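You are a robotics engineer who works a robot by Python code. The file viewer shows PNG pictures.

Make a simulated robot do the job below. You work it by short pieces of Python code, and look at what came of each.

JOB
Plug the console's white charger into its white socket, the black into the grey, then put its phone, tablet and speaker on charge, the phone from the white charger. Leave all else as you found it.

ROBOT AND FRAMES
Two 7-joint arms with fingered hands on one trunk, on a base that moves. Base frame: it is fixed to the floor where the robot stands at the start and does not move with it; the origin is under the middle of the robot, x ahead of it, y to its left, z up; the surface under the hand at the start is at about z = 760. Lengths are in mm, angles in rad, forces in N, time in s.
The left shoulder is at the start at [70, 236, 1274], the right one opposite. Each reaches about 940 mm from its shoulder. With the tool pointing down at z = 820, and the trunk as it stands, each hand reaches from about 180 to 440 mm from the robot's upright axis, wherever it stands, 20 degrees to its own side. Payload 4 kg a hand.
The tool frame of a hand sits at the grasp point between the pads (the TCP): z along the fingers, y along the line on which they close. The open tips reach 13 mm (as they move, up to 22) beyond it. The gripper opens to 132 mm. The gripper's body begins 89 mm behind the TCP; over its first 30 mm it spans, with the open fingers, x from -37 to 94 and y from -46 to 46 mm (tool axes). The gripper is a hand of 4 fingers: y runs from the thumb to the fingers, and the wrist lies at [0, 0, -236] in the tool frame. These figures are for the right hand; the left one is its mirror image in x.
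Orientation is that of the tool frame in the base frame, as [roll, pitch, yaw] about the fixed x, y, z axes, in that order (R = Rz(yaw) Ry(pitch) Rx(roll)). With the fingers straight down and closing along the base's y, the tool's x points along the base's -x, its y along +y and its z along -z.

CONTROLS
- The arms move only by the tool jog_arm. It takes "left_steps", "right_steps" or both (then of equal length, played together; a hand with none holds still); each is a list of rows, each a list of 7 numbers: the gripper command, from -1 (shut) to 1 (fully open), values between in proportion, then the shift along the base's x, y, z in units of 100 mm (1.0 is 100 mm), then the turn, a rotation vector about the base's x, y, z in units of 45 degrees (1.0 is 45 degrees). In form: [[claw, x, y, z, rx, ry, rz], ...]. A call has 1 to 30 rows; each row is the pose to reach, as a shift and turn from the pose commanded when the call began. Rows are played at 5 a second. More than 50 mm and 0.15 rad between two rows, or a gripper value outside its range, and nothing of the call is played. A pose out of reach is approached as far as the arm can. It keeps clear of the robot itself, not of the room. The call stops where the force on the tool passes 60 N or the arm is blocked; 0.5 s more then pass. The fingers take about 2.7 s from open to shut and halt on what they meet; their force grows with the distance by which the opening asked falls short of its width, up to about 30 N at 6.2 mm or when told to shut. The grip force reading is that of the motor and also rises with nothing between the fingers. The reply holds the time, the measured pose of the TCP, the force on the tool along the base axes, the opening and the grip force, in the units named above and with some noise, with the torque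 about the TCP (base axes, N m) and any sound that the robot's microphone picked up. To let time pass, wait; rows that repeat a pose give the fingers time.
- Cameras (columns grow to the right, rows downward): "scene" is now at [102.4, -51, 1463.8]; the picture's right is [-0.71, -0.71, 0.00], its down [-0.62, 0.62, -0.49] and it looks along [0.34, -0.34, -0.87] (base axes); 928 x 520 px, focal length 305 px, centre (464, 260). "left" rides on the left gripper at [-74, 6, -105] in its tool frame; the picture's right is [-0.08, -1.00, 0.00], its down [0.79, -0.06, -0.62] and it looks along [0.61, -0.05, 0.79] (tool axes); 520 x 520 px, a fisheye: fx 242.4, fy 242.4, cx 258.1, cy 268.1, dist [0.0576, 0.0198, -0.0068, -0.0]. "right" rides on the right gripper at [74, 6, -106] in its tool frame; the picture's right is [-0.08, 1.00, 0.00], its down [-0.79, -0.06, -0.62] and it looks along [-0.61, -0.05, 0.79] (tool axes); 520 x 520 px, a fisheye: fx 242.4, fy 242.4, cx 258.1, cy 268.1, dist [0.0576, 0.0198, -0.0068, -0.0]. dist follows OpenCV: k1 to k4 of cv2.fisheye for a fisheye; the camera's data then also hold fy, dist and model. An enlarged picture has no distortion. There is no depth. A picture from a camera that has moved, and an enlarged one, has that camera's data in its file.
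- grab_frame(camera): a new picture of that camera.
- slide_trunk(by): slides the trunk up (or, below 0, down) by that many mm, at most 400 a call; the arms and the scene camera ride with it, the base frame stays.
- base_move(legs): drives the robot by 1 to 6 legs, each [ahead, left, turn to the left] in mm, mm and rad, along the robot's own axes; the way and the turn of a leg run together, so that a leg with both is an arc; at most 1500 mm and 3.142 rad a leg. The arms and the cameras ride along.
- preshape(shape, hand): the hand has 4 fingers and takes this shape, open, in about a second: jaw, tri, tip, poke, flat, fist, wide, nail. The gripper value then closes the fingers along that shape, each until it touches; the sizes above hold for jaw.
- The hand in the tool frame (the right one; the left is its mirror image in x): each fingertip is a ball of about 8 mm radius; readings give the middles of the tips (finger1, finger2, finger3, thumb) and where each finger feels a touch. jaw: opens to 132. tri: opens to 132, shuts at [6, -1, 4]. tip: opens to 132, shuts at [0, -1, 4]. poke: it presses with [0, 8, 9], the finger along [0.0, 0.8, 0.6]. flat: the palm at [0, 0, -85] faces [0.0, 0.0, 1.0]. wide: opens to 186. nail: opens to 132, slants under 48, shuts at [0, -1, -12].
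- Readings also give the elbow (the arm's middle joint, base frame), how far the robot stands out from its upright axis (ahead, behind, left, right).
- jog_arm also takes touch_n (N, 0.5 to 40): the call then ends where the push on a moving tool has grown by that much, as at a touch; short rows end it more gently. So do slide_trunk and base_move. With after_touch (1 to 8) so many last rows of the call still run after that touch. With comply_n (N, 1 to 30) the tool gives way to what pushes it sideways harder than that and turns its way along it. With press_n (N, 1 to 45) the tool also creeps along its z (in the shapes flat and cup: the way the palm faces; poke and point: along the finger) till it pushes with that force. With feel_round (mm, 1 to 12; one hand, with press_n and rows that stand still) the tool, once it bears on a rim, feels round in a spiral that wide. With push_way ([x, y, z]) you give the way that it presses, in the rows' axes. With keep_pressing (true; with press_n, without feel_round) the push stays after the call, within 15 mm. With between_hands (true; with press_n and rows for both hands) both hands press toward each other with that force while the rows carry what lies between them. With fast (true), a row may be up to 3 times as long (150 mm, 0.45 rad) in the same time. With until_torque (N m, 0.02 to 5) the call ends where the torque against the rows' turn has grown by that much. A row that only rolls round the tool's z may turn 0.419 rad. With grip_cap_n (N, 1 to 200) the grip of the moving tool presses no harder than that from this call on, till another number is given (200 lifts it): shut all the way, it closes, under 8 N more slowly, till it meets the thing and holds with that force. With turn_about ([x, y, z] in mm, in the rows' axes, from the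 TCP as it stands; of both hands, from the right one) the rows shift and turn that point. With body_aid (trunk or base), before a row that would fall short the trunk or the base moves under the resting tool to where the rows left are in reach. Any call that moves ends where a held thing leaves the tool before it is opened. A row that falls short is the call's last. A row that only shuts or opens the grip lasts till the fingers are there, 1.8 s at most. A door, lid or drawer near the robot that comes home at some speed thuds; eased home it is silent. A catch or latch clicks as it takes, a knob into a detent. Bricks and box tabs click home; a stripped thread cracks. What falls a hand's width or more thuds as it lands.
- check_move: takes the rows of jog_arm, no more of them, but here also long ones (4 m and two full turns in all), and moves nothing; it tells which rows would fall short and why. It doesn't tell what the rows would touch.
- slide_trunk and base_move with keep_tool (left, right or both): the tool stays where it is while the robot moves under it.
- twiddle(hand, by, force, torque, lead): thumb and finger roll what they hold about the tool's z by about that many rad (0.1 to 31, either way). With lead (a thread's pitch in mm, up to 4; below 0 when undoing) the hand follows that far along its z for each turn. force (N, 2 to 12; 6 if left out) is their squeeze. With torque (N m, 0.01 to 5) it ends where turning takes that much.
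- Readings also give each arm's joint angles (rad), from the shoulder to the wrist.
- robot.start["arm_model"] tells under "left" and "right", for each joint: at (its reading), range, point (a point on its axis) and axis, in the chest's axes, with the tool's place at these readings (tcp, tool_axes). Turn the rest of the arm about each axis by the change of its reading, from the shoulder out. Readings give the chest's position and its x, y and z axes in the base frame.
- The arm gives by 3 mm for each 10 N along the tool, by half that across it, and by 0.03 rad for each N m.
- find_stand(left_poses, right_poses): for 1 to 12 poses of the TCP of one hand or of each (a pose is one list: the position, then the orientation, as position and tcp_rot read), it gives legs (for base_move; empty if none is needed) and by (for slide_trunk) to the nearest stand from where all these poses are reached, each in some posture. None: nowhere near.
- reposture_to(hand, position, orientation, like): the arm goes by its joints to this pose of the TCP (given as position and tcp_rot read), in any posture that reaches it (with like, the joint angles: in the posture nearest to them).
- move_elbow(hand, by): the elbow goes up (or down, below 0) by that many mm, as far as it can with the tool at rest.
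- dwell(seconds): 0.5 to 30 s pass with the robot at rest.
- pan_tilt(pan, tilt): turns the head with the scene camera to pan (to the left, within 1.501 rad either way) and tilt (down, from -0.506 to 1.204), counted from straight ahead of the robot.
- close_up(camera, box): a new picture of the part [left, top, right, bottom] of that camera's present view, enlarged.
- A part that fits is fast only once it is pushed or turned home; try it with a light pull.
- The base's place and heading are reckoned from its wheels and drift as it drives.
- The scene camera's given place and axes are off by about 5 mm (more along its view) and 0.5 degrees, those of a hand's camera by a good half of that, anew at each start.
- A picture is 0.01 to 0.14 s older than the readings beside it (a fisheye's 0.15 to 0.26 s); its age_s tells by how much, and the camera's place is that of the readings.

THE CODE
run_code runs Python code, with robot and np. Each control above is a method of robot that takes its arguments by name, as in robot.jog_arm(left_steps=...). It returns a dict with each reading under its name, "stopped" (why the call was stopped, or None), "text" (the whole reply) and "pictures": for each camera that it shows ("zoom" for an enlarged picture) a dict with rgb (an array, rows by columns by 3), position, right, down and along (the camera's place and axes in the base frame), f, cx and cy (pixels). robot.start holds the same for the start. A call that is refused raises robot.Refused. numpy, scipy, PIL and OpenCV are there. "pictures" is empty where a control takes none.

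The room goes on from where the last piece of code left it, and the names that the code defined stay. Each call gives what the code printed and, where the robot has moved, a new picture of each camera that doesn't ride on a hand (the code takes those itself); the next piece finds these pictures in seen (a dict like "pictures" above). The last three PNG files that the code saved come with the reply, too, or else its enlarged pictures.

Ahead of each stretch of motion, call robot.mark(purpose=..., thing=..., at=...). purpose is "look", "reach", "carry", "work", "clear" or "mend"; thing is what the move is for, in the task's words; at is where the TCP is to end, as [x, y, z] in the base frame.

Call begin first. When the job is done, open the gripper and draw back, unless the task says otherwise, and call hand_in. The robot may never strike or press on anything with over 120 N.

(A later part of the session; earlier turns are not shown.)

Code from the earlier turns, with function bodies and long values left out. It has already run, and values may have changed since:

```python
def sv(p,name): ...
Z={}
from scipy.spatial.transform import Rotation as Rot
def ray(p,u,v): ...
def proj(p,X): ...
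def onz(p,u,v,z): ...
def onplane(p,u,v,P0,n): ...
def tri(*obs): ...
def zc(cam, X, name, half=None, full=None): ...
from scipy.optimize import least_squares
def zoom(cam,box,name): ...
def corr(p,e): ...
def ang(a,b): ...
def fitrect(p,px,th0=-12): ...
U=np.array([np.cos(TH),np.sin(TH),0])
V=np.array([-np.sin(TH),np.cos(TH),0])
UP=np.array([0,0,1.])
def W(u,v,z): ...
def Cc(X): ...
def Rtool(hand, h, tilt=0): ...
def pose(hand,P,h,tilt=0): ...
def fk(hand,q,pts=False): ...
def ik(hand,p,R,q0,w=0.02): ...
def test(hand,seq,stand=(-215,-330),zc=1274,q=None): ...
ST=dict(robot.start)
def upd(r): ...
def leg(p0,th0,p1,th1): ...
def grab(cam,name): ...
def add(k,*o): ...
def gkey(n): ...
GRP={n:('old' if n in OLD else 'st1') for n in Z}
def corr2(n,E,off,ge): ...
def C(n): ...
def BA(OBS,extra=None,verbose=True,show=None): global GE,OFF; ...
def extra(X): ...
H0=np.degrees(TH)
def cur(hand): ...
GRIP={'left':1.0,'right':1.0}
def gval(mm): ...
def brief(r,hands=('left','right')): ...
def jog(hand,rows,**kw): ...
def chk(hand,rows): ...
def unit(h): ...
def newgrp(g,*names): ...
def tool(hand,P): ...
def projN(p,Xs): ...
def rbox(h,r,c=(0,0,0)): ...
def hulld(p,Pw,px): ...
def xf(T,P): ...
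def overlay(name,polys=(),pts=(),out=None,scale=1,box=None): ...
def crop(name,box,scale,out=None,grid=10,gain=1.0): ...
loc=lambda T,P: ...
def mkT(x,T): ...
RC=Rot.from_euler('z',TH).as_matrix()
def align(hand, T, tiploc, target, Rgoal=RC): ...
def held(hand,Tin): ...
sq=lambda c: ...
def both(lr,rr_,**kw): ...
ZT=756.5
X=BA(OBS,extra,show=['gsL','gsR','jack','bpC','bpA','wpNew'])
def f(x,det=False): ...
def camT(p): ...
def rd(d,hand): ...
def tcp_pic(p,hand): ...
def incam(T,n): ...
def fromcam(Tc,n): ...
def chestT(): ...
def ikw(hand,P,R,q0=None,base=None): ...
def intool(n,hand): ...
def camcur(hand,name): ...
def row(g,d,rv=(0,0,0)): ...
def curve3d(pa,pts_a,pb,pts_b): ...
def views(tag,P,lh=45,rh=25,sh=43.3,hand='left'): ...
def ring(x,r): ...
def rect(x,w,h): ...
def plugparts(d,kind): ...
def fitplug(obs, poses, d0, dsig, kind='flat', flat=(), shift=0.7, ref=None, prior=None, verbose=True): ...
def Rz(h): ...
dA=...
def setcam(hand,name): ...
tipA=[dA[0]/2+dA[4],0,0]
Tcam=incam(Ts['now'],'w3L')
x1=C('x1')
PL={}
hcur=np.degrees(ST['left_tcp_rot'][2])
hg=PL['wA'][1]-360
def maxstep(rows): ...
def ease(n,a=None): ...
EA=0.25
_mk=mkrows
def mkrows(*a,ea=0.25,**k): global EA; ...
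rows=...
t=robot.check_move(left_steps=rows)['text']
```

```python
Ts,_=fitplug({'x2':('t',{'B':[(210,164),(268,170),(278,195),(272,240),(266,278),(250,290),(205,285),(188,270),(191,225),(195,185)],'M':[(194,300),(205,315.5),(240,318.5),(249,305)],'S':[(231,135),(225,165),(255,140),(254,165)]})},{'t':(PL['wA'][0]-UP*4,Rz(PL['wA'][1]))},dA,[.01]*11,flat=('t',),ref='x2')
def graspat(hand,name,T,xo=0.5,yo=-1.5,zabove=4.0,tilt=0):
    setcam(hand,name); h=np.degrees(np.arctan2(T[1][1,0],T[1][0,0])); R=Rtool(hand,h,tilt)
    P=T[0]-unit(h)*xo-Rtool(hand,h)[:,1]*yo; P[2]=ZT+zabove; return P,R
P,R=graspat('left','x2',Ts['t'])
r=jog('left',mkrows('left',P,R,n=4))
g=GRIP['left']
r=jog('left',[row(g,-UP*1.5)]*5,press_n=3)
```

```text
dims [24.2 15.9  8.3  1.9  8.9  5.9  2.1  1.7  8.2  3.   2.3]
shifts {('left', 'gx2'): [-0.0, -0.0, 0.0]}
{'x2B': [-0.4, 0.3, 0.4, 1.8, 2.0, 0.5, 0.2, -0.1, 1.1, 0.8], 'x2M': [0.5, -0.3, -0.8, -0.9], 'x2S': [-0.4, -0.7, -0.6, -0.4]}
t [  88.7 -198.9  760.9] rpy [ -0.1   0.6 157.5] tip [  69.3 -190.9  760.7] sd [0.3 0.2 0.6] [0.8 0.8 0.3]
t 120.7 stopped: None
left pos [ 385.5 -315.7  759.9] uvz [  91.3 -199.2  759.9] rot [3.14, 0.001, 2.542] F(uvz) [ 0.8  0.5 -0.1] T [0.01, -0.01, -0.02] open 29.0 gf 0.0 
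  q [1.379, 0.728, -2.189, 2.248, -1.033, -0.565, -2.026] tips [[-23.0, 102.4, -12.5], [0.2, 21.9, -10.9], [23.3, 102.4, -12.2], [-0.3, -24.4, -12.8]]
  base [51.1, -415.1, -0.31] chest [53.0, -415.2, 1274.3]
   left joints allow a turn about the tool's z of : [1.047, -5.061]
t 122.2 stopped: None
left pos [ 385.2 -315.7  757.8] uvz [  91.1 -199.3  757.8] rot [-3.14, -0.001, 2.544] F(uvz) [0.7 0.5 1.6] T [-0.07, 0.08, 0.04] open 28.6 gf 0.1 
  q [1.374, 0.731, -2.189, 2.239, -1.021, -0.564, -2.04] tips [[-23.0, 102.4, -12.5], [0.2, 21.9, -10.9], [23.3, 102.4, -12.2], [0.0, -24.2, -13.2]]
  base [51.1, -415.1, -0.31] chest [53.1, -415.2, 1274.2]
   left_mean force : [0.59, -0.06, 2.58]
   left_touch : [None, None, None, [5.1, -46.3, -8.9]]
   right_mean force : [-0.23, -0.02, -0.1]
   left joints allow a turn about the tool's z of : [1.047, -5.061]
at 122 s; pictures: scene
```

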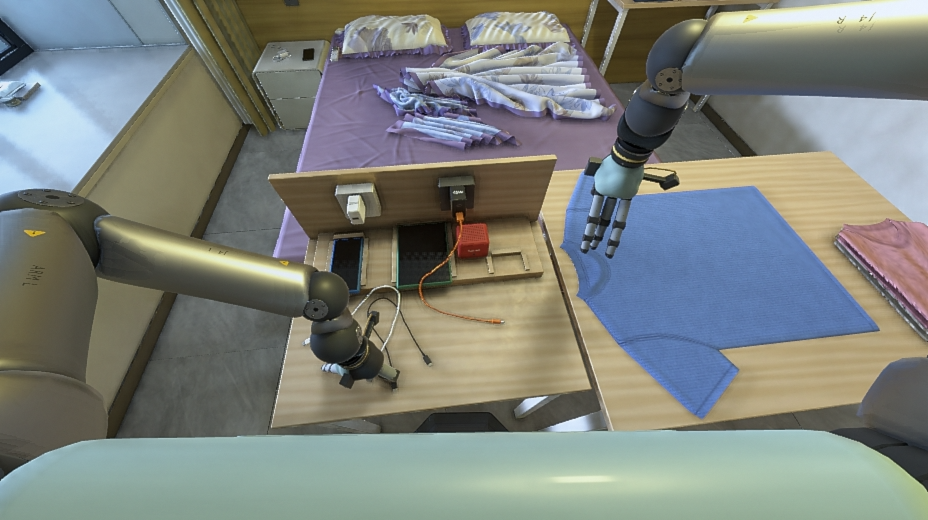

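```python
r=jog('left',[row(-1,-UP*1.0)]*4,press_n=3,grip_cap_n=5)
r=jog('left',[row(-1,[0,0,0])]*2,press_n=3,grip_cap_n=12)
zoom('left',[190,190,350,350],'x3'); GRP['x3']='gx3'
```

```text
t 123.6 stopped: None
left pos [ 385.5 -315.9  756.6] uvz [  91.4 -199.4  756.6] rot [3.14, 0.001, 2.541] F(uvz) [ 0.5 -0.6  1.6] T [0.05, -0.01, -0.03] open 14.2 gf 5.1 
  q [1.37, 0.726, -2.19, 2.238, -1.023, -0.569, -2.037] tips [[-23.6, 100.4, -10.9], [0.1, 12.8, -11.3], [23.3, 101.2, -11.2], [-0.1, -17.3, -12.7]]
  base [51.0, -415.1, -0.31] chest [53.0, -415.2, 1274.2]
   left_mean force : [0.16, 0.12, 1.74]
   left_touch : [[-22.8, 100.1, -2.7], [-0.3, 6.7, -11.2], [23.1, 101.1, -3.3], [-0.4, -9.8, -11.5]]
   right_mean force : [0.21, -0.18, -0.09]
   left joints allow a turn about the tool's z of : [1.047, -5.061]
t 124.4 stopped: None
left pos [ 386.  -314.1  758. ] uvz [  91.5 -197.6  758. ] rot [3.121, 0.001, 2.542] F(uvz) [1.1 3.2 8.4] T [0.61, -0.48, 0.05] open 11.1 gf 12.6 
  q [1.375, 0.707, -2.19, 2.239, -1.051, -0.578, -2.002] tips [[-22.5, 95.3, -5.1], [0.0, 13.8, -11.1], [22.1, 95.2, -5.4], [0.1, -16.4, -12.6]]
  base [51.1, -415.0, -0.31] chest [52.6, -415.1, 1274.4]
   left_mean force : [0.87, 1.99, 5.65]
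   left_touch : [[-22.6, 94.7, 0.4], [-1.5, 6.2, -11.4], [22.8, 95.5, -0.1], [-0.3, -9.4, -13.1]]
   right_mean force : [0.02, 0.36, 0.22]
   left joints allow a turn about the tool's z of : [1.047, -5.061]
x3 3.02 times; it has an f, cx and cy of its own (520, 520, 3)
at 124 s; pictures: scene, x3.png
```

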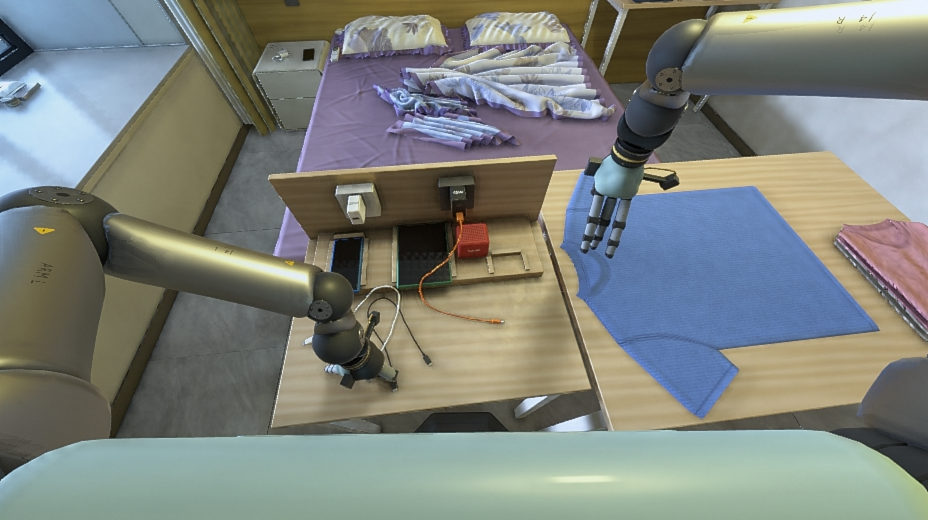

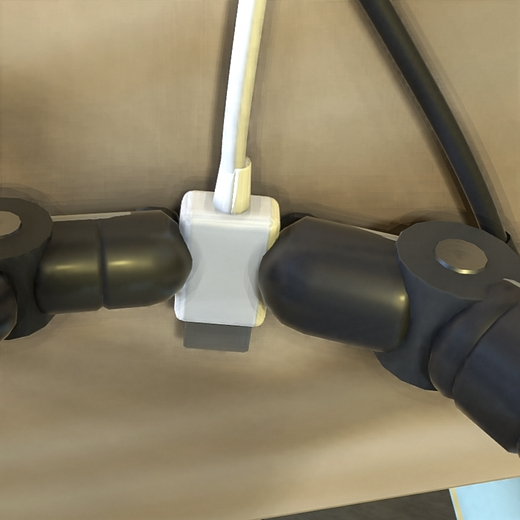

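```python
robot.mark(purpose='carry',thing='white cable',at=list(map(float,W(385,-187,924))))
p0,_=cur('left'); hcur=np.degrees(ST['left_tcp_rot'][2]); dy=(H0+2+360)-hcur; print(dy)
r=jog('left',[row(-1,UP*z) for z in(8,18,32)])
p0,_=cur('left')
rows=mkrows('left',W(235,-95,1030),Rtool('left',H0+2),via=[p0+UP*90+V*25,W(140,-95,1000)],dyaw=dy,n=30,ea=0.17)
print(maxstep(rows)); t=robot.check_move(left_steps=rows)['text']; print(t)
if t.startswith('every'):
    r=jog('left',rows)
    zoom('scene',[260,230,520,400],'x4'); grab('left','l12'); newgrp('gx4','x4','l12')
```

```text
204.45412847774477
t 125.4 stopped: None
left pos [ 384.7 -317.7  788.7] uvz [  91.  -201.4  788.7] rot [3.141, 0.0, 2.539] F(uvz) [-0.7 -0.1  0. ] T [0.01, 0.0, 0.01] open 10.9 gf 12.0 
  q [1.436, 0.737, -2.162, 2.32, -1.101, -0.527, -1.948] tips [[-22.6, 89.2, -0.8], [0.0, 13.8, -11.1], [23.5, 84.9, 0.8], [0.1, -16.4, -12.6]]
  base [51.0, -415.1, -0.31] chest [52.9, -415.3, 1274.2]
   left_touch : [None, [-0.2, 7.5, -11.2], None, [0.0, -9.1, -12.3]]
   left joints allow a turn about the tool's z of : [1.047, -4.887]
(np.float64(16.083039900865117), 0.14342962892505973)
left hand would fall short: row 9, 10, 11, 12, 13, 14, 15, 16, 17, 18, 19, 20, 21 (row 9: joint 4, 5 at its end (1 is at the shoulder); short by 5.0 mm and 0.052 rad; another posture of the arm reaches the last pose; with body_aid the robot looks for a place from which the rows are in reach)
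left fingertips at the last pose, as now bent (base frame): [[510.0, -325.0, 1031.0], [546.0, -254.0, 1041.0], [556.0, -329.0, 1029.0], [551.0, -226.0, 1043.0]]
at 125 s; pictures: scene
```

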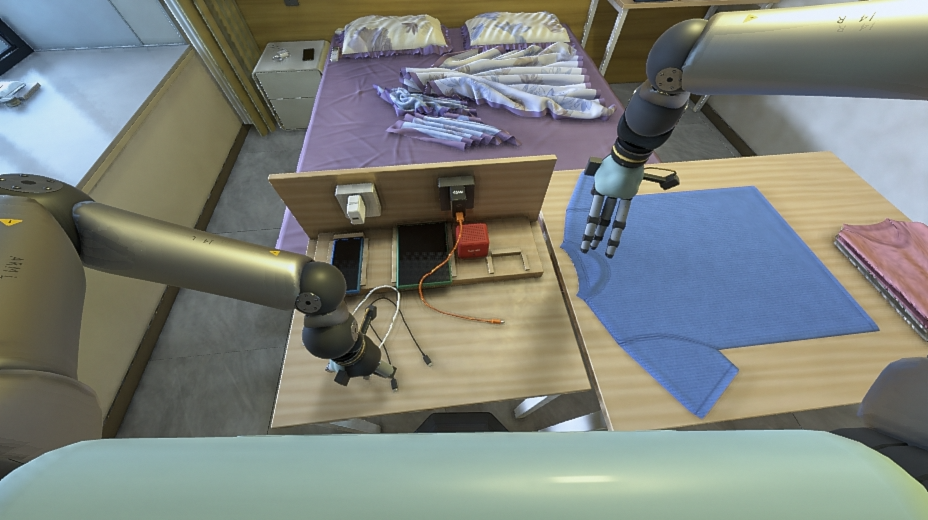

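```python
rows=mkrows('left',W(255,-110,1030),Rtool('left',H0+2),via=[W(125,-195,860),W(195,-150,970)],dyaw=dy,n=30,ea=0.17)
print(maxstep(rows)); t=robot.check_move(left_steps=rows)['text']; print(t)
if t.startswith('every'):
    r=jog('left',rows)
    zoom('scene',[260,230,520,400],'x4'); grab('left','l12'); newgrp('gx4','x4','l12')
```

```text
(np.float64(12.744212517221868), 0.14342962892505973)
every row is in reach
left fingertips at the last pose, as now bent (base frame): [[527.0, -344.0, 1031.0], [562.0, -273.0, 1041.0], [573.0, -348.0, 1029.0], [567.0, -244.0, 1043.0]]
t 131.8 stopped: None
left pos [ 562.7 -257.9 1031.7] uvz [ 252.8 -106.1 1031.7] rot [3.139, 0.003, -0.171] F(uvz) [ 0.4 -0.6  0.4] T [-0.02, 0.0, -0.01] open 11.0 gf 11.6 
  q [2.229, 0.991, -2.157, 2.133, -1.37, 0.283, 1.204] tips [[-22.6, 89.2, -0.8], [0.3, 11.5, -10.7], [22.5, 77.5, 4.0], [0.1, -16.4, -12.6]]
  base [51.1, -415.1, -0.31] chest [55.3, -415.4, 1272.7]
   left_touch : [None, [0.2, 6.9, -10.1], None, [0.3, -9.7, -12.2]]
   left joints allow a turn about the tool's z of : [4.189, -1.745]
x4 3.06 times; it has an f, cx and cy of its own (520, 928, 3)
at 132 s; pictures: scene, x4.png, l12.png
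```

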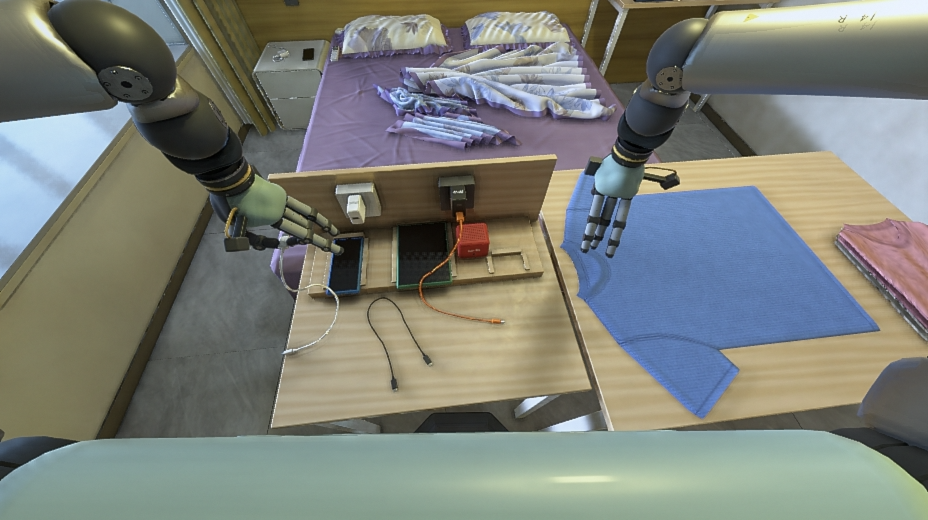

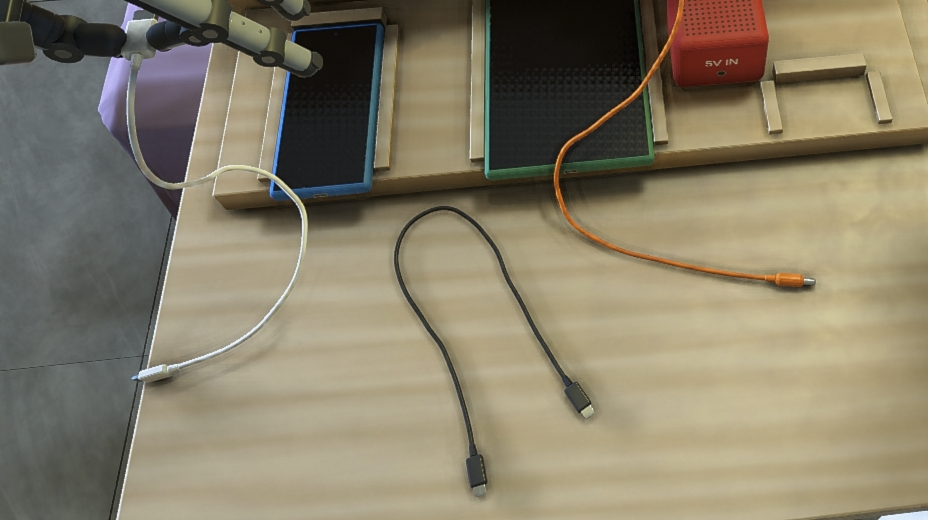

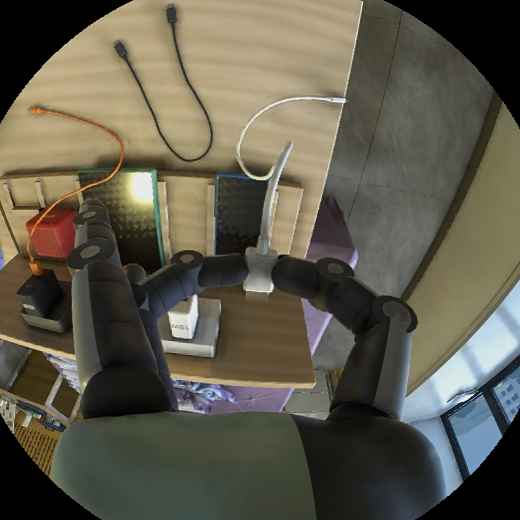

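```python
rows=mkrows('left',W(300,-215,1050),Rtool('left',H0+2),via=[W(272,-165,1052)],step=20)
r=jog('left',rows)
zoom('scene',[260,230,520,400],'x5'); newgrp('gx5','x5')
```

```text
t 134.0 stopped: None
left pos [ 586.8 -377.7 1048. ] uvz [ 301.1 -218.4 1048. ] rot [3.141, -0.001, -0.172] F(uvz) [ 0.7  0.5 -0.1] T [0.01, 0.02, -0.01] open 11.0 gf 11.6 
  q [2.173, 0.634, -2.112, 1.941, -1.248, 0.382, 1.375] tips [[-22.6, 89.2, -0.8], [0.3, 11.5, -10.7], [22.5, 77.5, 4.0], [0.1, -16.4, -12.6]]
  base [51.1, -415.1, -0.31] chest [54.0, -415.5, 1274.4]
   left_touch : [None, [-0.4, 6.3, -10.1], None, [0.4, -8.9, -11.4]]
   left joints allow a turn about the tool's z of : [4.363, -1.571]
x5 3.06 times; it has an f, cx and cy of its own (520, 928, 3)
at 135 s; pictures: scene, x5.png
```

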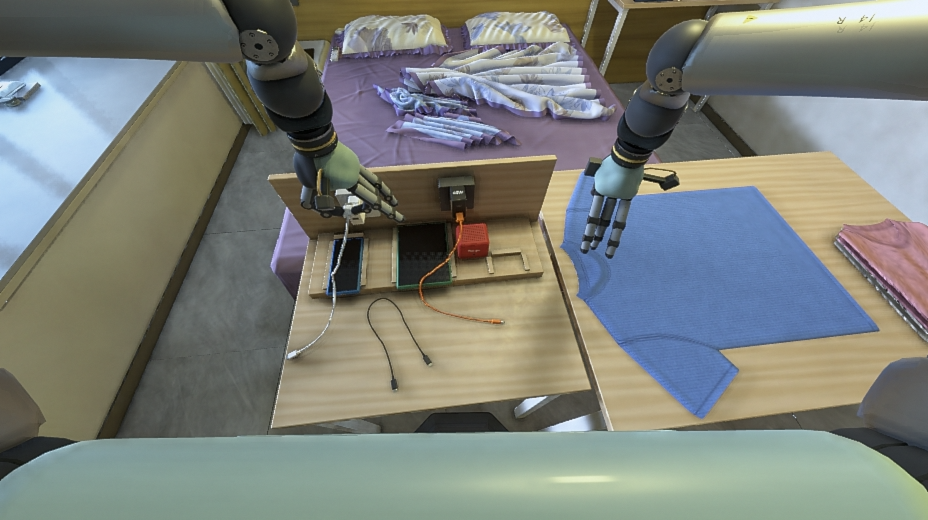

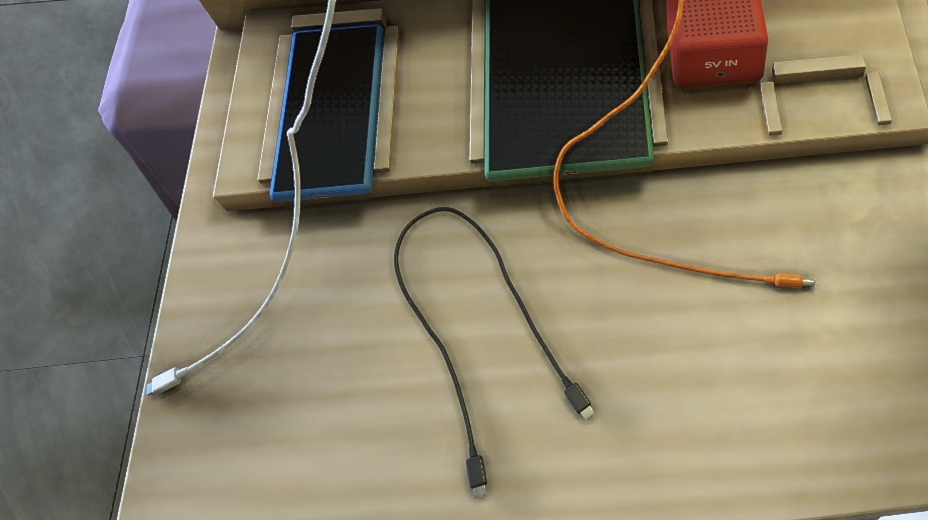

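```python
rows=mkrows('left',W(265,-165,1235),Rtool('left',H0+2,5),via=[W(290,-215,1150)],step=22)
t=robot.check_move(left_steps=rows)['text']; print(t)
if t.startswith('every'):
    r=jog('left',rows)
    zoom('scene',[260,230,520,400],'x6'); grab('left','l13'); newgrp('gx6','x6','l13')
```

```text
every row is in reach
left fingertips at the last pose, as now bent (base frame): [[526.0, -400.0, 1234.0], [561.0, -328.0, 1246.0], [574.0, -397.0, 1233.0], [565.0, -301.0, 1248.0]]
t 137.8 stopped: None
left pos [ 564.1 -316.6 1235.1] uvz [ 266.3 -163.3 1235.1] rot [-3.134, -0.087, -0.174] F(uvz) [-0.3 -0.1  0.4] T [0.01, -0.01, 0.02] open 11.0 gf 12.4 
  q [2.74, 0.672, -2.257, 1.974, -1.381, 0.747, 1.211] tips [[-22.6, 89.2, -0.8], [0.3, 11.5, -10.7], [22.5, 77.5, 4.0], [0.1, -16.4, -12.6]]
  base [51.0, -415.1, -0.31] chest [53.6, -414.5, 1272.1]
   left_touch : [None, [-0.2, 7.1, -10.0], None, [-0.4, -8.5, -12.0]]
   left joints allow a turn about the tool's z of : [4.189, -1.745]
x6 3.06 times; it has an f, cx and cy of its own (520, 928, 3)
at 140 s; pictures: scene, x6.png, l13.png
```

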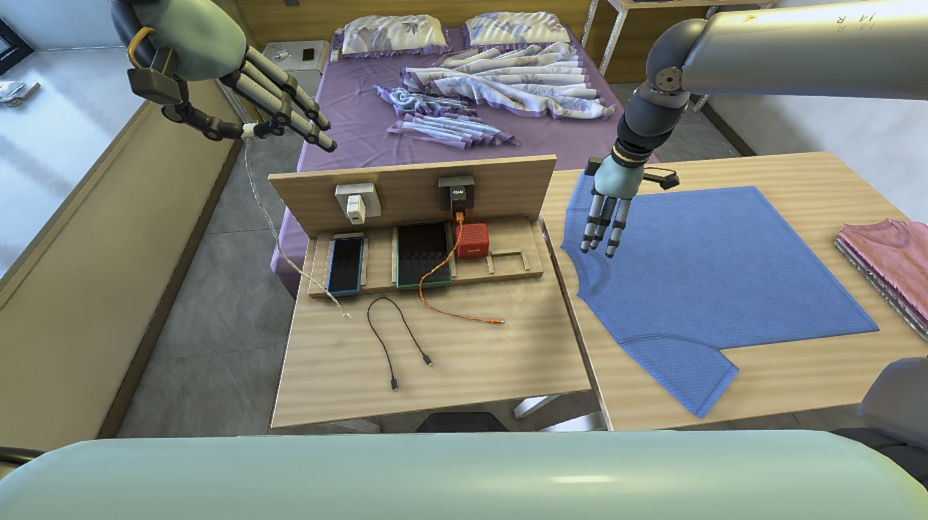

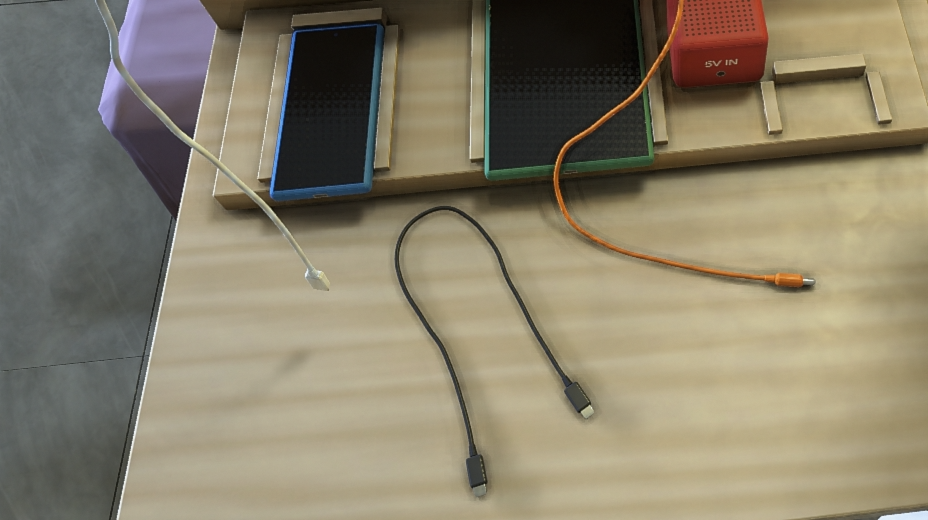

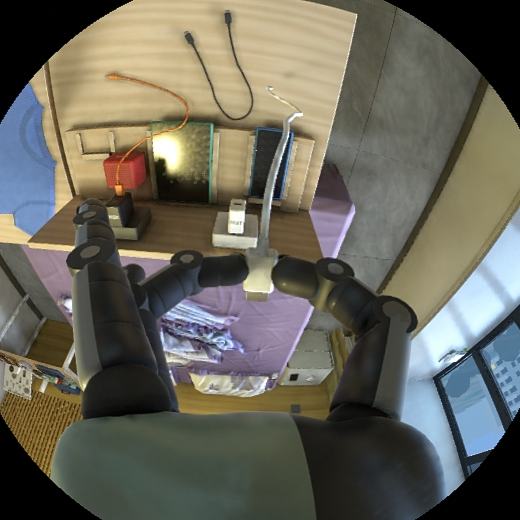

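```python
PW=X['wpNew']; print(Cc(PW))
P,e=tri((C('x6'),320,281),(C('l13'),269,89)); print('end',Cc(P),e)
rows=mkrows('left',PW-U*42-V*2-UP*4,Rtool('left',H0+2,0),via=[W(232,-135,1185),W(240,-135,1100),W(300,-165,985)],step=24)
t=robot.check_move(left_steps=rows)['text']; print(len(rows),t)
if t.startswith('every'):
    r=jog('left',rows,grip_cap_n=20)
    views('y1',PW-U*27,lh=55,rh=25)
    zoom('scene',[260,230,520,400],'x7'); GRP['x7']='gy1'; sv(Z['y1L'],'y1L.png'); sv(Z['y1S'],'y1S.png')
```

```text
[ 396.8 -186.6  928. ]
end [ 191.9 -148.6  824.1] [5.7 5.7]
21 every row is in reach
left fingertips at the last pose, as now bent (base frame): [[607.0, -443.0, 925.0], [643.0, -372.0, 935.0], [655.0, -440.0, 920.0], [648.0, -344.0, 937.0]]
t 145.2 stopped: None
left pos [ 644.3 -359.3  922.5] uvz [ 353.6 -188.5  922.5] rot [3.134, 0.001, -0.17] F(uvz) [ 1.  -0.4  0.3] T [0.02, 0.01, -0.01] open 10.3 gf 19.9 
  q [1.899, 0.627, -2.189, 1.712, -1.108, 0.202, 1.187] tips [[-22.6, 89.2, -0.8], [0.3, 11.5, -10.7], [22.5, 77.5, 4.0], [0.1, -16.4, -12.6]]
  base [51.1, -415.1, -0.31] chest [54.6, -415.3, 1272.9]
   left_touch : [None, [0.8, 7.0, -9.2], None, [-0.5, -8.1, -11.9]]
   left joints allow a turn about the tool's z of : [4.189, -1.92]
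y1L 4.52 times; it has an f, cx and cy of its own (520, 520, 3)
y1R 6.64 times; it has an f, cx and cy of its own (520, 520, 3)
y1S 5.98 times; it has an f, cx and cy of its own (520, 928, 3)
x7 3.06 times; it has an f, cx and cy of its own (520, 928, 3)
at 146 s; pictures: scene, x7.png, y1L.png, y1S.png
```

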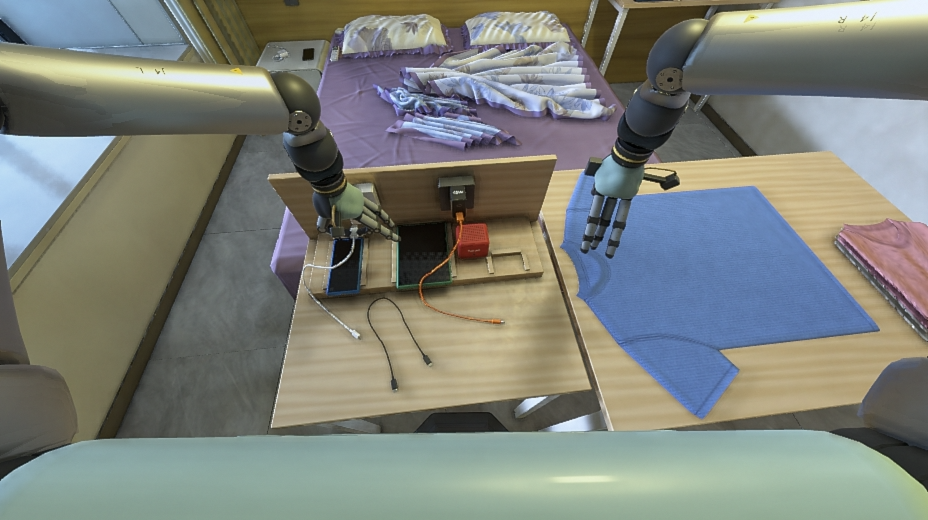

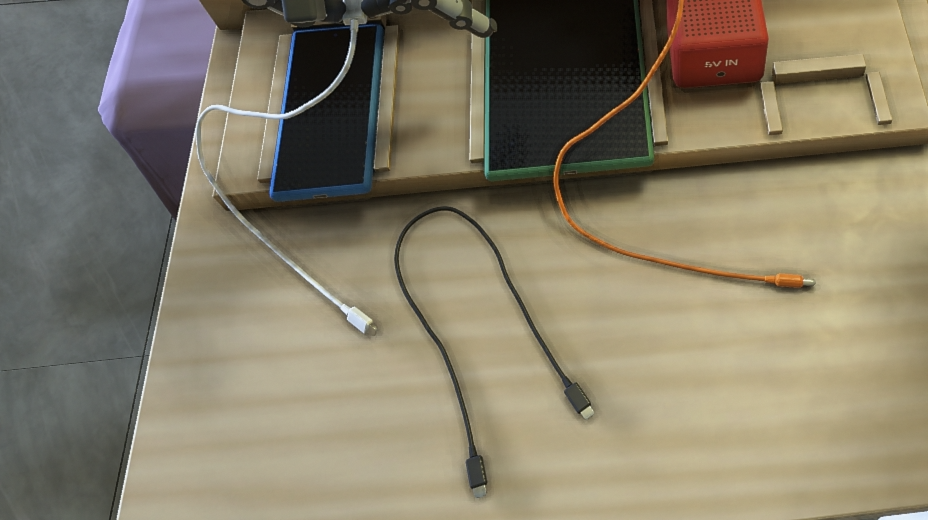

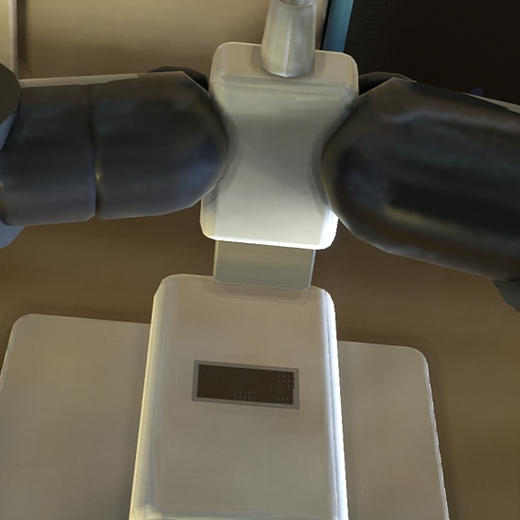

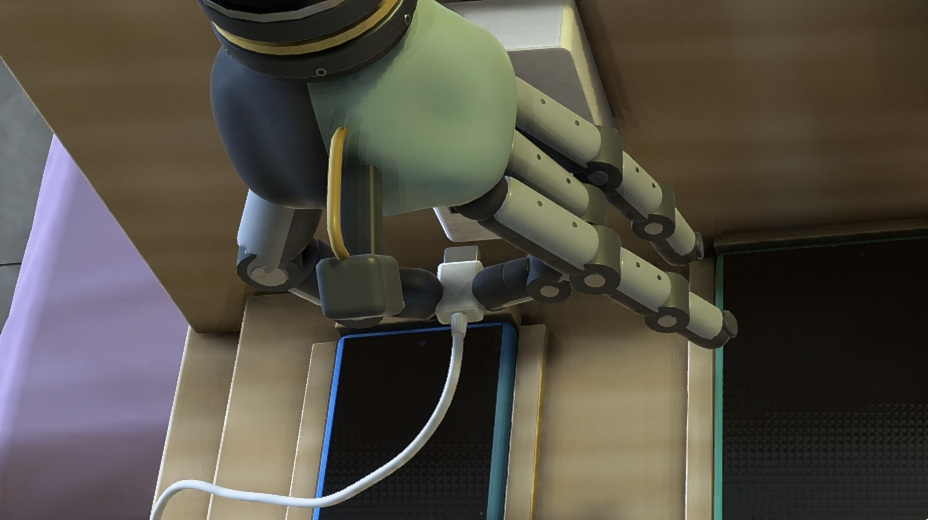

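```python
zoom('left',[210,222,310,322],'y1b'); GRP['y1b']='gy1'
crop('y1b',(150,30,380,480),2,gain=1.3); crop('y1S',(420,230,500,350),6,gain=1.3); sv(Z['y1R'],'y1R.png')
```

```text
y1b 5.07 times; it has an f, cx and cy of its own (520, 520, 3)
at 146 s; pictures: y1b_c.png, y1S_c.png, y1R.png
```

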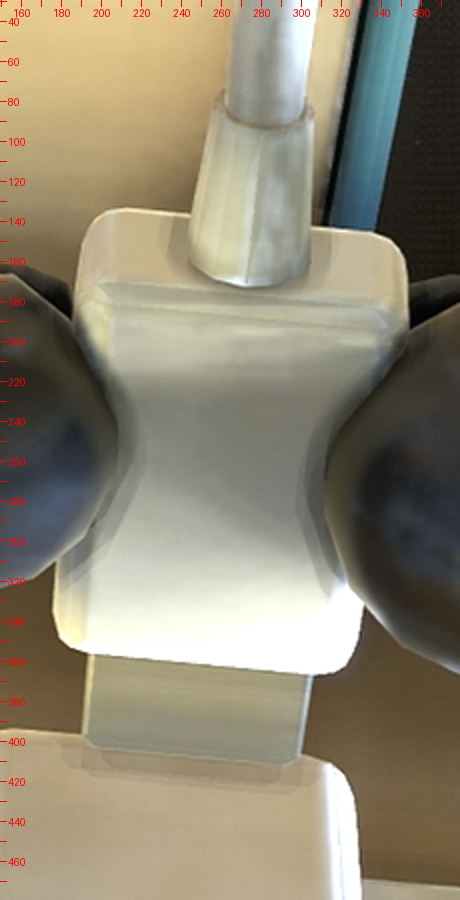

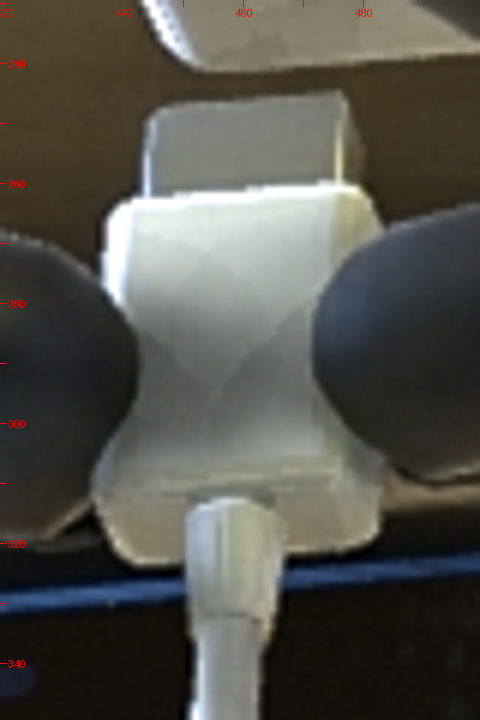

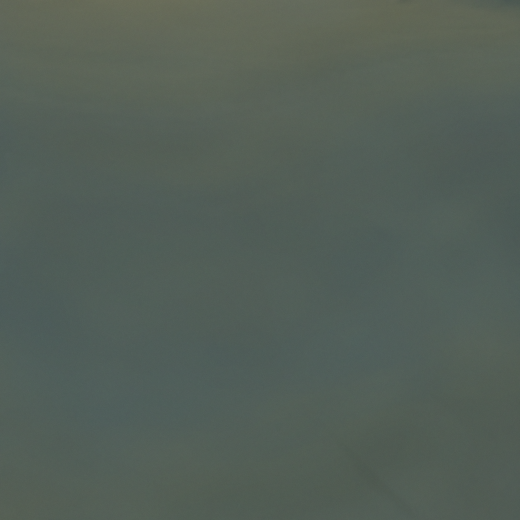

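```python
obs={'y1b':('now',{'B':[(215,133),(235,135),(320,143),(353.5,175),(353,190),(187.5,170),(177,318),(176,338),(210,357),(290,365.5),(330.5,335)],'M':[(192.5,370),(190.5,390),(210,404),(280,410.5),(301,400),(304,378)],'S':[(255,92),(246,135),(306,95),(305,140)],'send':(282,80)}),
'y1S':('now',{'M':[(452,246.3),(470,244.8),(443,256)],'B':[(448,262),(470,260),(437,316),(446,323.5),(475,321.5),(483,312)],'send':(458,333)})}
pc,Rc=tcp_pic(Z['y1b'],'left')
Ts,_=fitplug(obs,{'now':(pc+UP*4+V*2,RC)},dA,[.01]*11,ref='y1b')
print('in tool',Rc.T@(Ts['now'][0]-pc))
wl=C('y1L'); cs=[(194,360),(299,369),(300,409),(191,401)]
def portfit(p,cs,P0,w,h):
    def f(x): return np.concatenate([proj(p,P0+x[:3]+Rz(H0+x[3])@Rot.from_euler('x',x[4],degrees=True).as_matrix()@np.array([0,a*w,b*h]))-c for (a,b),c in zip([(-1,-1),(1,-1),(1,1),(-1,1)],cs)]+[[x[0]/2,x[3]/2,x[4]/2]])
    s=least_squares(f,np.zeros(5)); print('port by size',Cc(P0+s.x[:3]),s.x[3:],s.fun)
    Pp=np.mean([onplane(p,*c,P0,U) for c in cs],0); print('port on plane',Cc(Pp)); return P0+s.x[:3],Pp
portfit(wl,cs,PW,7.35,3.45)
```

```text
dims [24.2 15.9  8.3  1.9  8.9  5.9  2.1  1.7  8.2  3.   2.3]
shifts {('left', 'gy1'): [-0.0, -0.0, -0.0], ('scene', 'gy1'): [0.5, 0.1, 0.6]}
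{'y1bB': [-0.3, -0.3, 0.2, -0.1, -1.0, 0.0, 0.2, 0.6, -0.2, 0.4, 0.4], 'y1bM': [0.3, 0.8, -0.3, -0.7, 0.8, 0.4], 'y1bS': [-1.1, -0.8, -0.5, -0.1], 'y1bsend': [-0.2, 0.5], 'y1SM': [0.5, 0.5, 1.4], 'y1SB': [0.0, 0.2, 0.1, 0.8, 1.3, 0.5], 'y1Ssend': [-0.4, 1.2]}
now [ 353.4 -186.7  928.2] rpy [2.5 0.3 2.2] tip [ 374.3 -185.9  928.1] sd [0.3 0.  0.4] [0.9 0.5 0.1]
in tool [ 2.7 -1.  -6. ]
port by size [ 395.1 -185.4  927.6] [ 0.3 -0.3] [ 0.   0.5 -0.1  0.  -0.1  0.   0.1 -0.5 -0.7  0.2 -0.1]
port on plane [ 396.8 -185.2  926.3]
at 146 s; pictures: none, as the robot has not moved
```

```python
def approach(hand,name,T,tiploc,port,gap,tag,d,kind='flat',pw=(7.35,3.45),Rgoal=RC,**kw):
    global Tcam
    setcam(hand,name); Tcam=incam(T,name)
    P,R=align(hand,T,tiploc,port-U*gap,Rgoal)
    r=jog(hand,mkrows(hand,P,R,n=4),**kw)
    views(tag,port-U*14,lh=50 if hand=='left' else 30,rh=50 if hand=='right' else 30)
    n=tag+hand[0].upper(); T2=fromcam(Tcam,n); parts=plugparts(d,kind)
    print('tip',Cc(xf(T2,tiploc)),Rot.from_matrix(RC.T@T2[1]).as_euler('xyz',degrees=True),'port',Cc(port))
    overlay(n,[xf(T2,parts[k]) for k in parts]+[[port+V*a*pw[0]+UP*b*pw[1] for a in(1,-1) for b in(1,-1)]],scale=2)
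    return T2
port=W(395.5,-185.3,927.3)
T2=approach('left','y1b',Ts['now'],tipA,port,3.5,'y2',dA)
```

```text
t 147.2 stopped: None
left pos [ 662.9 -363.2  923.9] uvz [ 372.6 -188.5  923.9] rot [3.097, -0.002, -0.21] F(uvz) [-0.1  0.1  0. ] T [-0.02, 0.01, -0.02] open 10.3 gf 20.1 
  q [1.887, 0.623, -2.189, 1.639, -1.082, 0.243, 1.093] tips [[-22.6, 89.2, -0.8], [0.3, 11.5, -10.7], [22.5, 77.5, 4.0], [0.1, -16.4, -12.6]]
  base [51.1, -415.1, -0.31] chest [54.7, -415.2, 1272.9]
   left_touch : [None, [-0.5, 7.1, -9.5], None, [0.0, -8.6, -11.9]]
   left joints allow a turn about the tool's z of : [4.189, -1.92]
y2L 5.04 times; it has an f, cx and cy of its own (520, 520, 3)
y2R 5.54 times; it has an f, cx and cy of its own (520, 520, 3)
y2S 5.98 times; it has an f, cx and cy of its own (520, 928, 3)
tip [ 393.6 -185.9  929.7] [ 0.3  0.3 -0.1] port [ 395.5 -185.3  927.3]
at 148 s; pictures: scene, y2R.png, y2S.png, y2L_o.png
```

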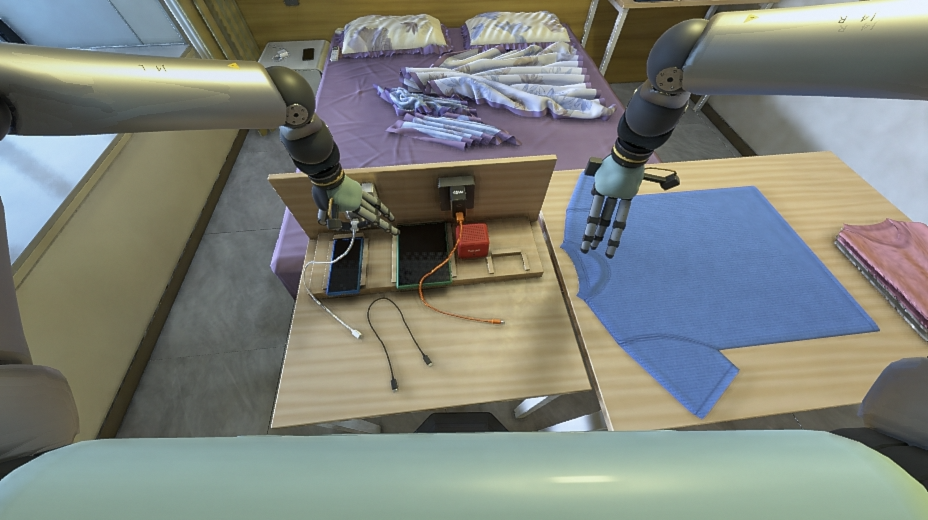

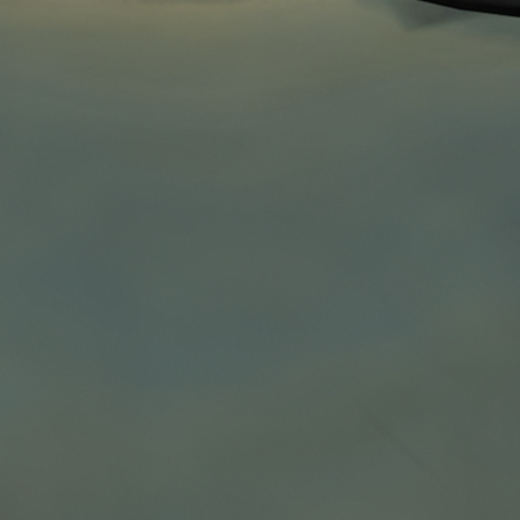

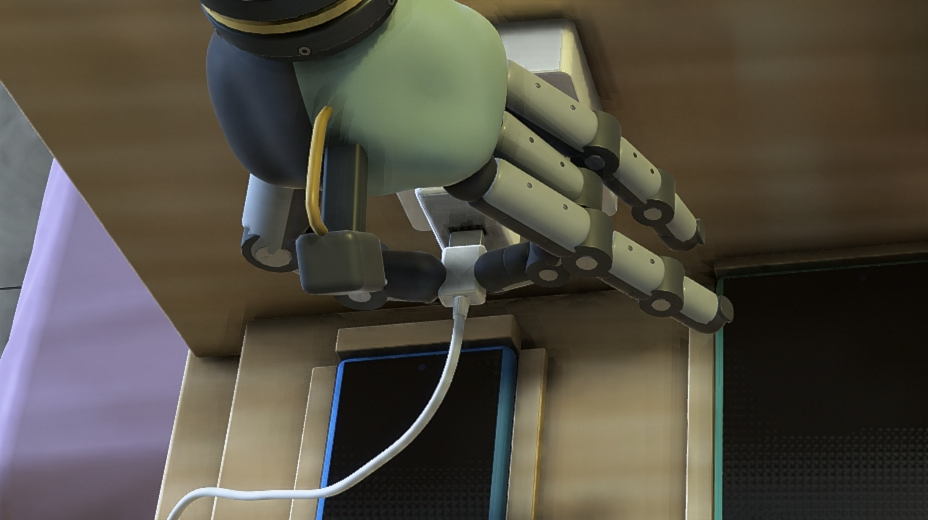

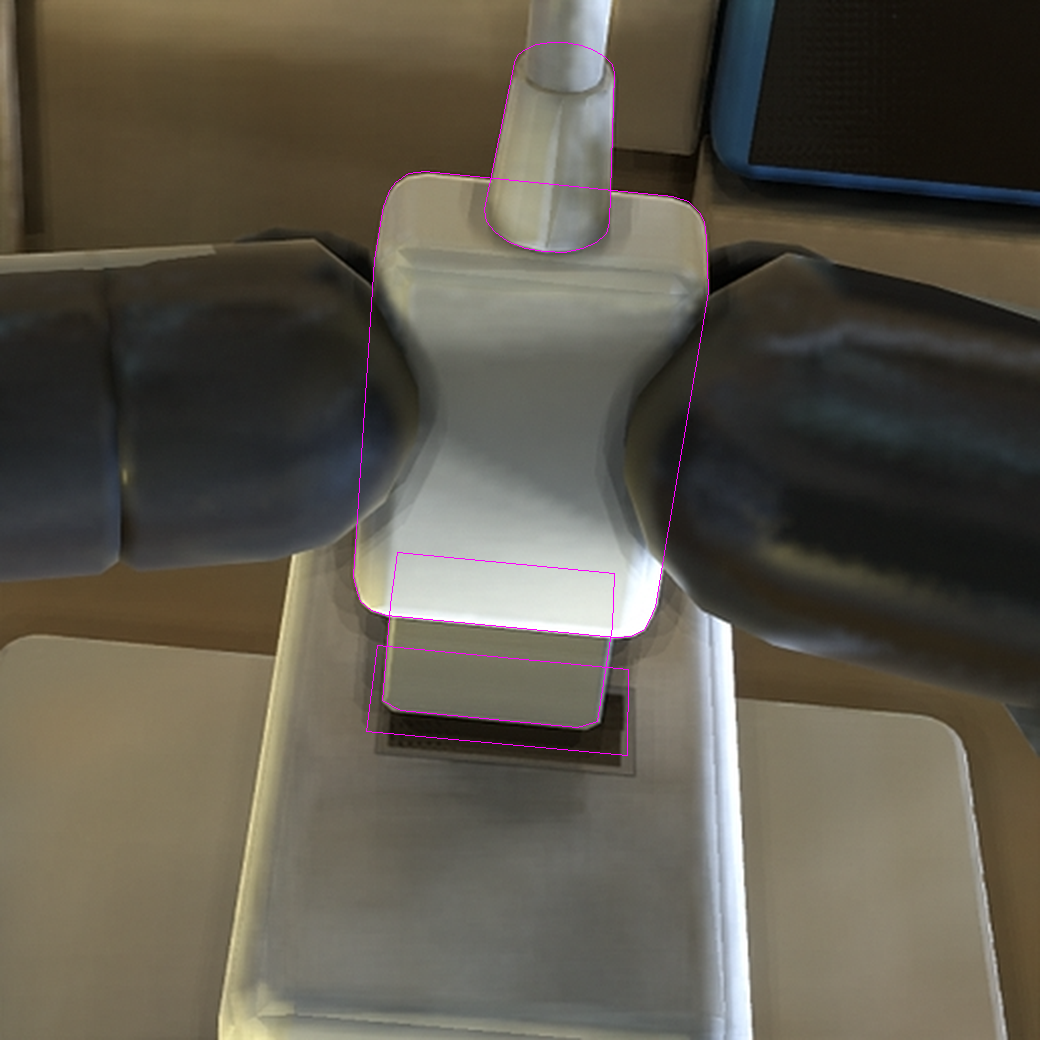

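```python
def portfit2(p,cs,P0,w,h):
    def f(x): return np.concatenate([proj(p,P0+x+V*a*w+UP*b*h)-c for (a,b),c in cs.items()]+[x/2.5])
    s=least_squares(f,np.zeros(3)); print('port',Cc(P0+s.x),s.fun); return P0+s.x
pp=portfit2(C('y2L'),{(-1,1):(187.5,376.5),(1,1):(318,387.5),(1,-1):(317,344.5)},port+U*1.5+UP*1.5,7.35,3.45)
print('tip',Cc(xf(T2,tipA)),'offset',Cc(pp)-Cc(xf(T2,tipA)))
```

```text
port [ 396.7 -184.7  927.7] [-0.1 -0.5 -0.5  0.5  0.6  0.1 -0.1  0.3 -0.4]
tip [ 393.6 -185.9  929.7] offset [ 3.1  1.2 -2. ]
at 148 s; pictures: none, as the robot has not moved
```

```python
robot.mark(purpose='work',thing='white cable into white charger',at=list(map(float,cur('left')[0]+U*12)))
d=V*1.1-UP*1.8
r=jog('left',[row(-1,d)]*5,press_n=5,push_way=list(map(float,U)))
views('y3',port-U*14,lh=50,rh=0,sh=0)
T3=fromcam(Tcam,'y3L'); print('tip',Cc(xf(T3,tipA)))
```

```text
t 149.2 stopped: None
left pos [ 666.5 -362.5  920.5] uvz [ 376.  -187.1  920.5] rot [3.099, -0.003, -0.209] F(uvz) [-3.9  0.5 -0.2] T [-0.01, 0.0, 0.02] open 10.3 gf 19.7 
  q [1.878, 0.614, -2.19, 1.611, -1.08, 0.25, 1.079] tips [[-22.6, 89.2, -0.8], [0.3, 11.5, -10.7], [22.5, 77.5, 4.0], [0.1, -16.4, -12.6]]
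  base [51.0, -415.1, -0.31] chest [53.3, -415.9, 1273.0]
   left_mean force : [-1.75, 0.03, -0.09]
   left_touch : [None, [0.5, 7.4, -10.2], None, [-0.4, -9.2, -11.5]]
   right_mean force : [0.05, 0.11, 0.12]
   left joints allow a turn about the tool's z of : [4.189, -2.094]
y3L 5.05 times; it has an f, cx and cy of its own (520, 520, 3)
tip [ 398.3 -184.7  925.6]
at 149 s; pictures: scene, y3L.png
```

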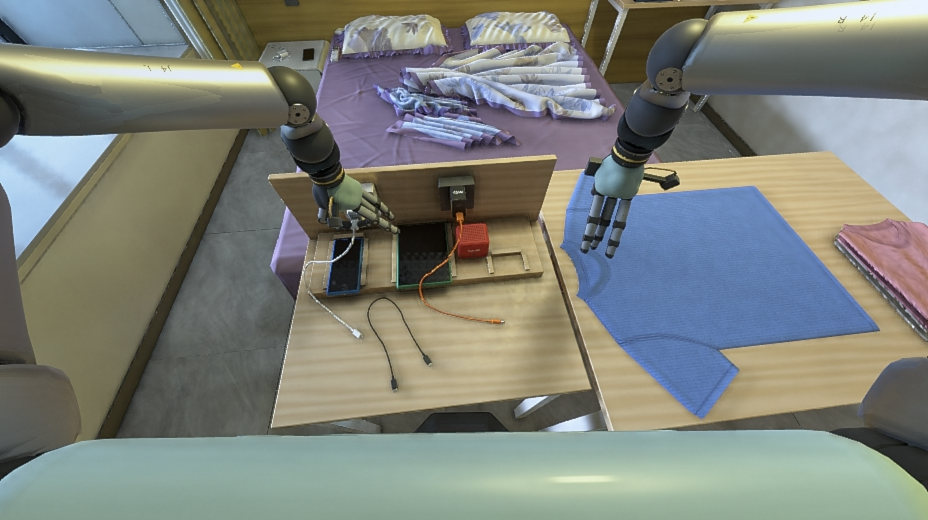

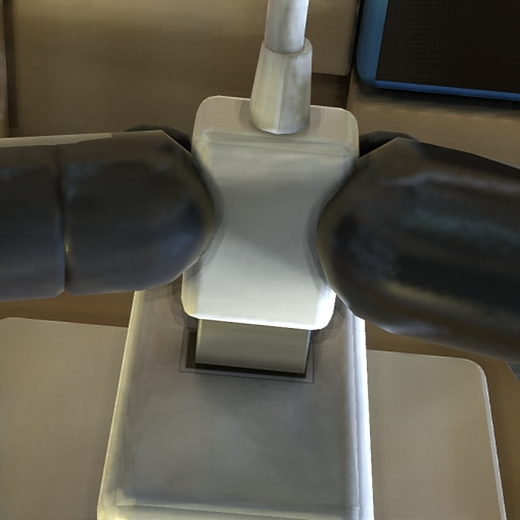

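```python
r=jog('left',[row(-1,[0,0,0])]*8,press_n=18,push_way=list(map(float,U)))
views('y4',port-U*10,lh=50,rh=0,sh=43.3)
```

```text
t 150.9 stopped: None
left pos [ 674.1 -363.5  920.8] uvz [ 383.6 -186.5  920.8] rot [3.099, 0.003, -0.211] F(uvz) [-13.9  -0.6   1.8] T [-0.03, -0.17, 0.03] open 10.4 gf 19.9 
  q [1.869, 0.593, -2.19, 1.562, -1.084, 0.272, 1.054] tips [[-22.6, 89.2, -0.8], [0.3, 11.5, -10.7], [22.5, 77.5, 4.0], [0.1, -16.4, -12.6]]
  base [51.0, -415.1, -0.31] chest [52.0, -415.8, 1272.7]
   left_mean force : [-10.37, 1.87, 1.24]
   left_touch : [None, [-0.6, 6.8, -9.3], None, [-0.1, -9.6, -12.4]]
   right_mean force : [0.04, -0.21, -0.16]
   left joints allow a turn about the tool's z of : [4.189, -2.094]
   heard : snap
y4L 5.07 times; it has an f, cx and cy of its own (520, 520, 3)
y4S 5.99 times; it has an f, cx and cy of its own (520, 928, 3)
at 151 s; pictures: scene, y4L.png, y4S.png
```

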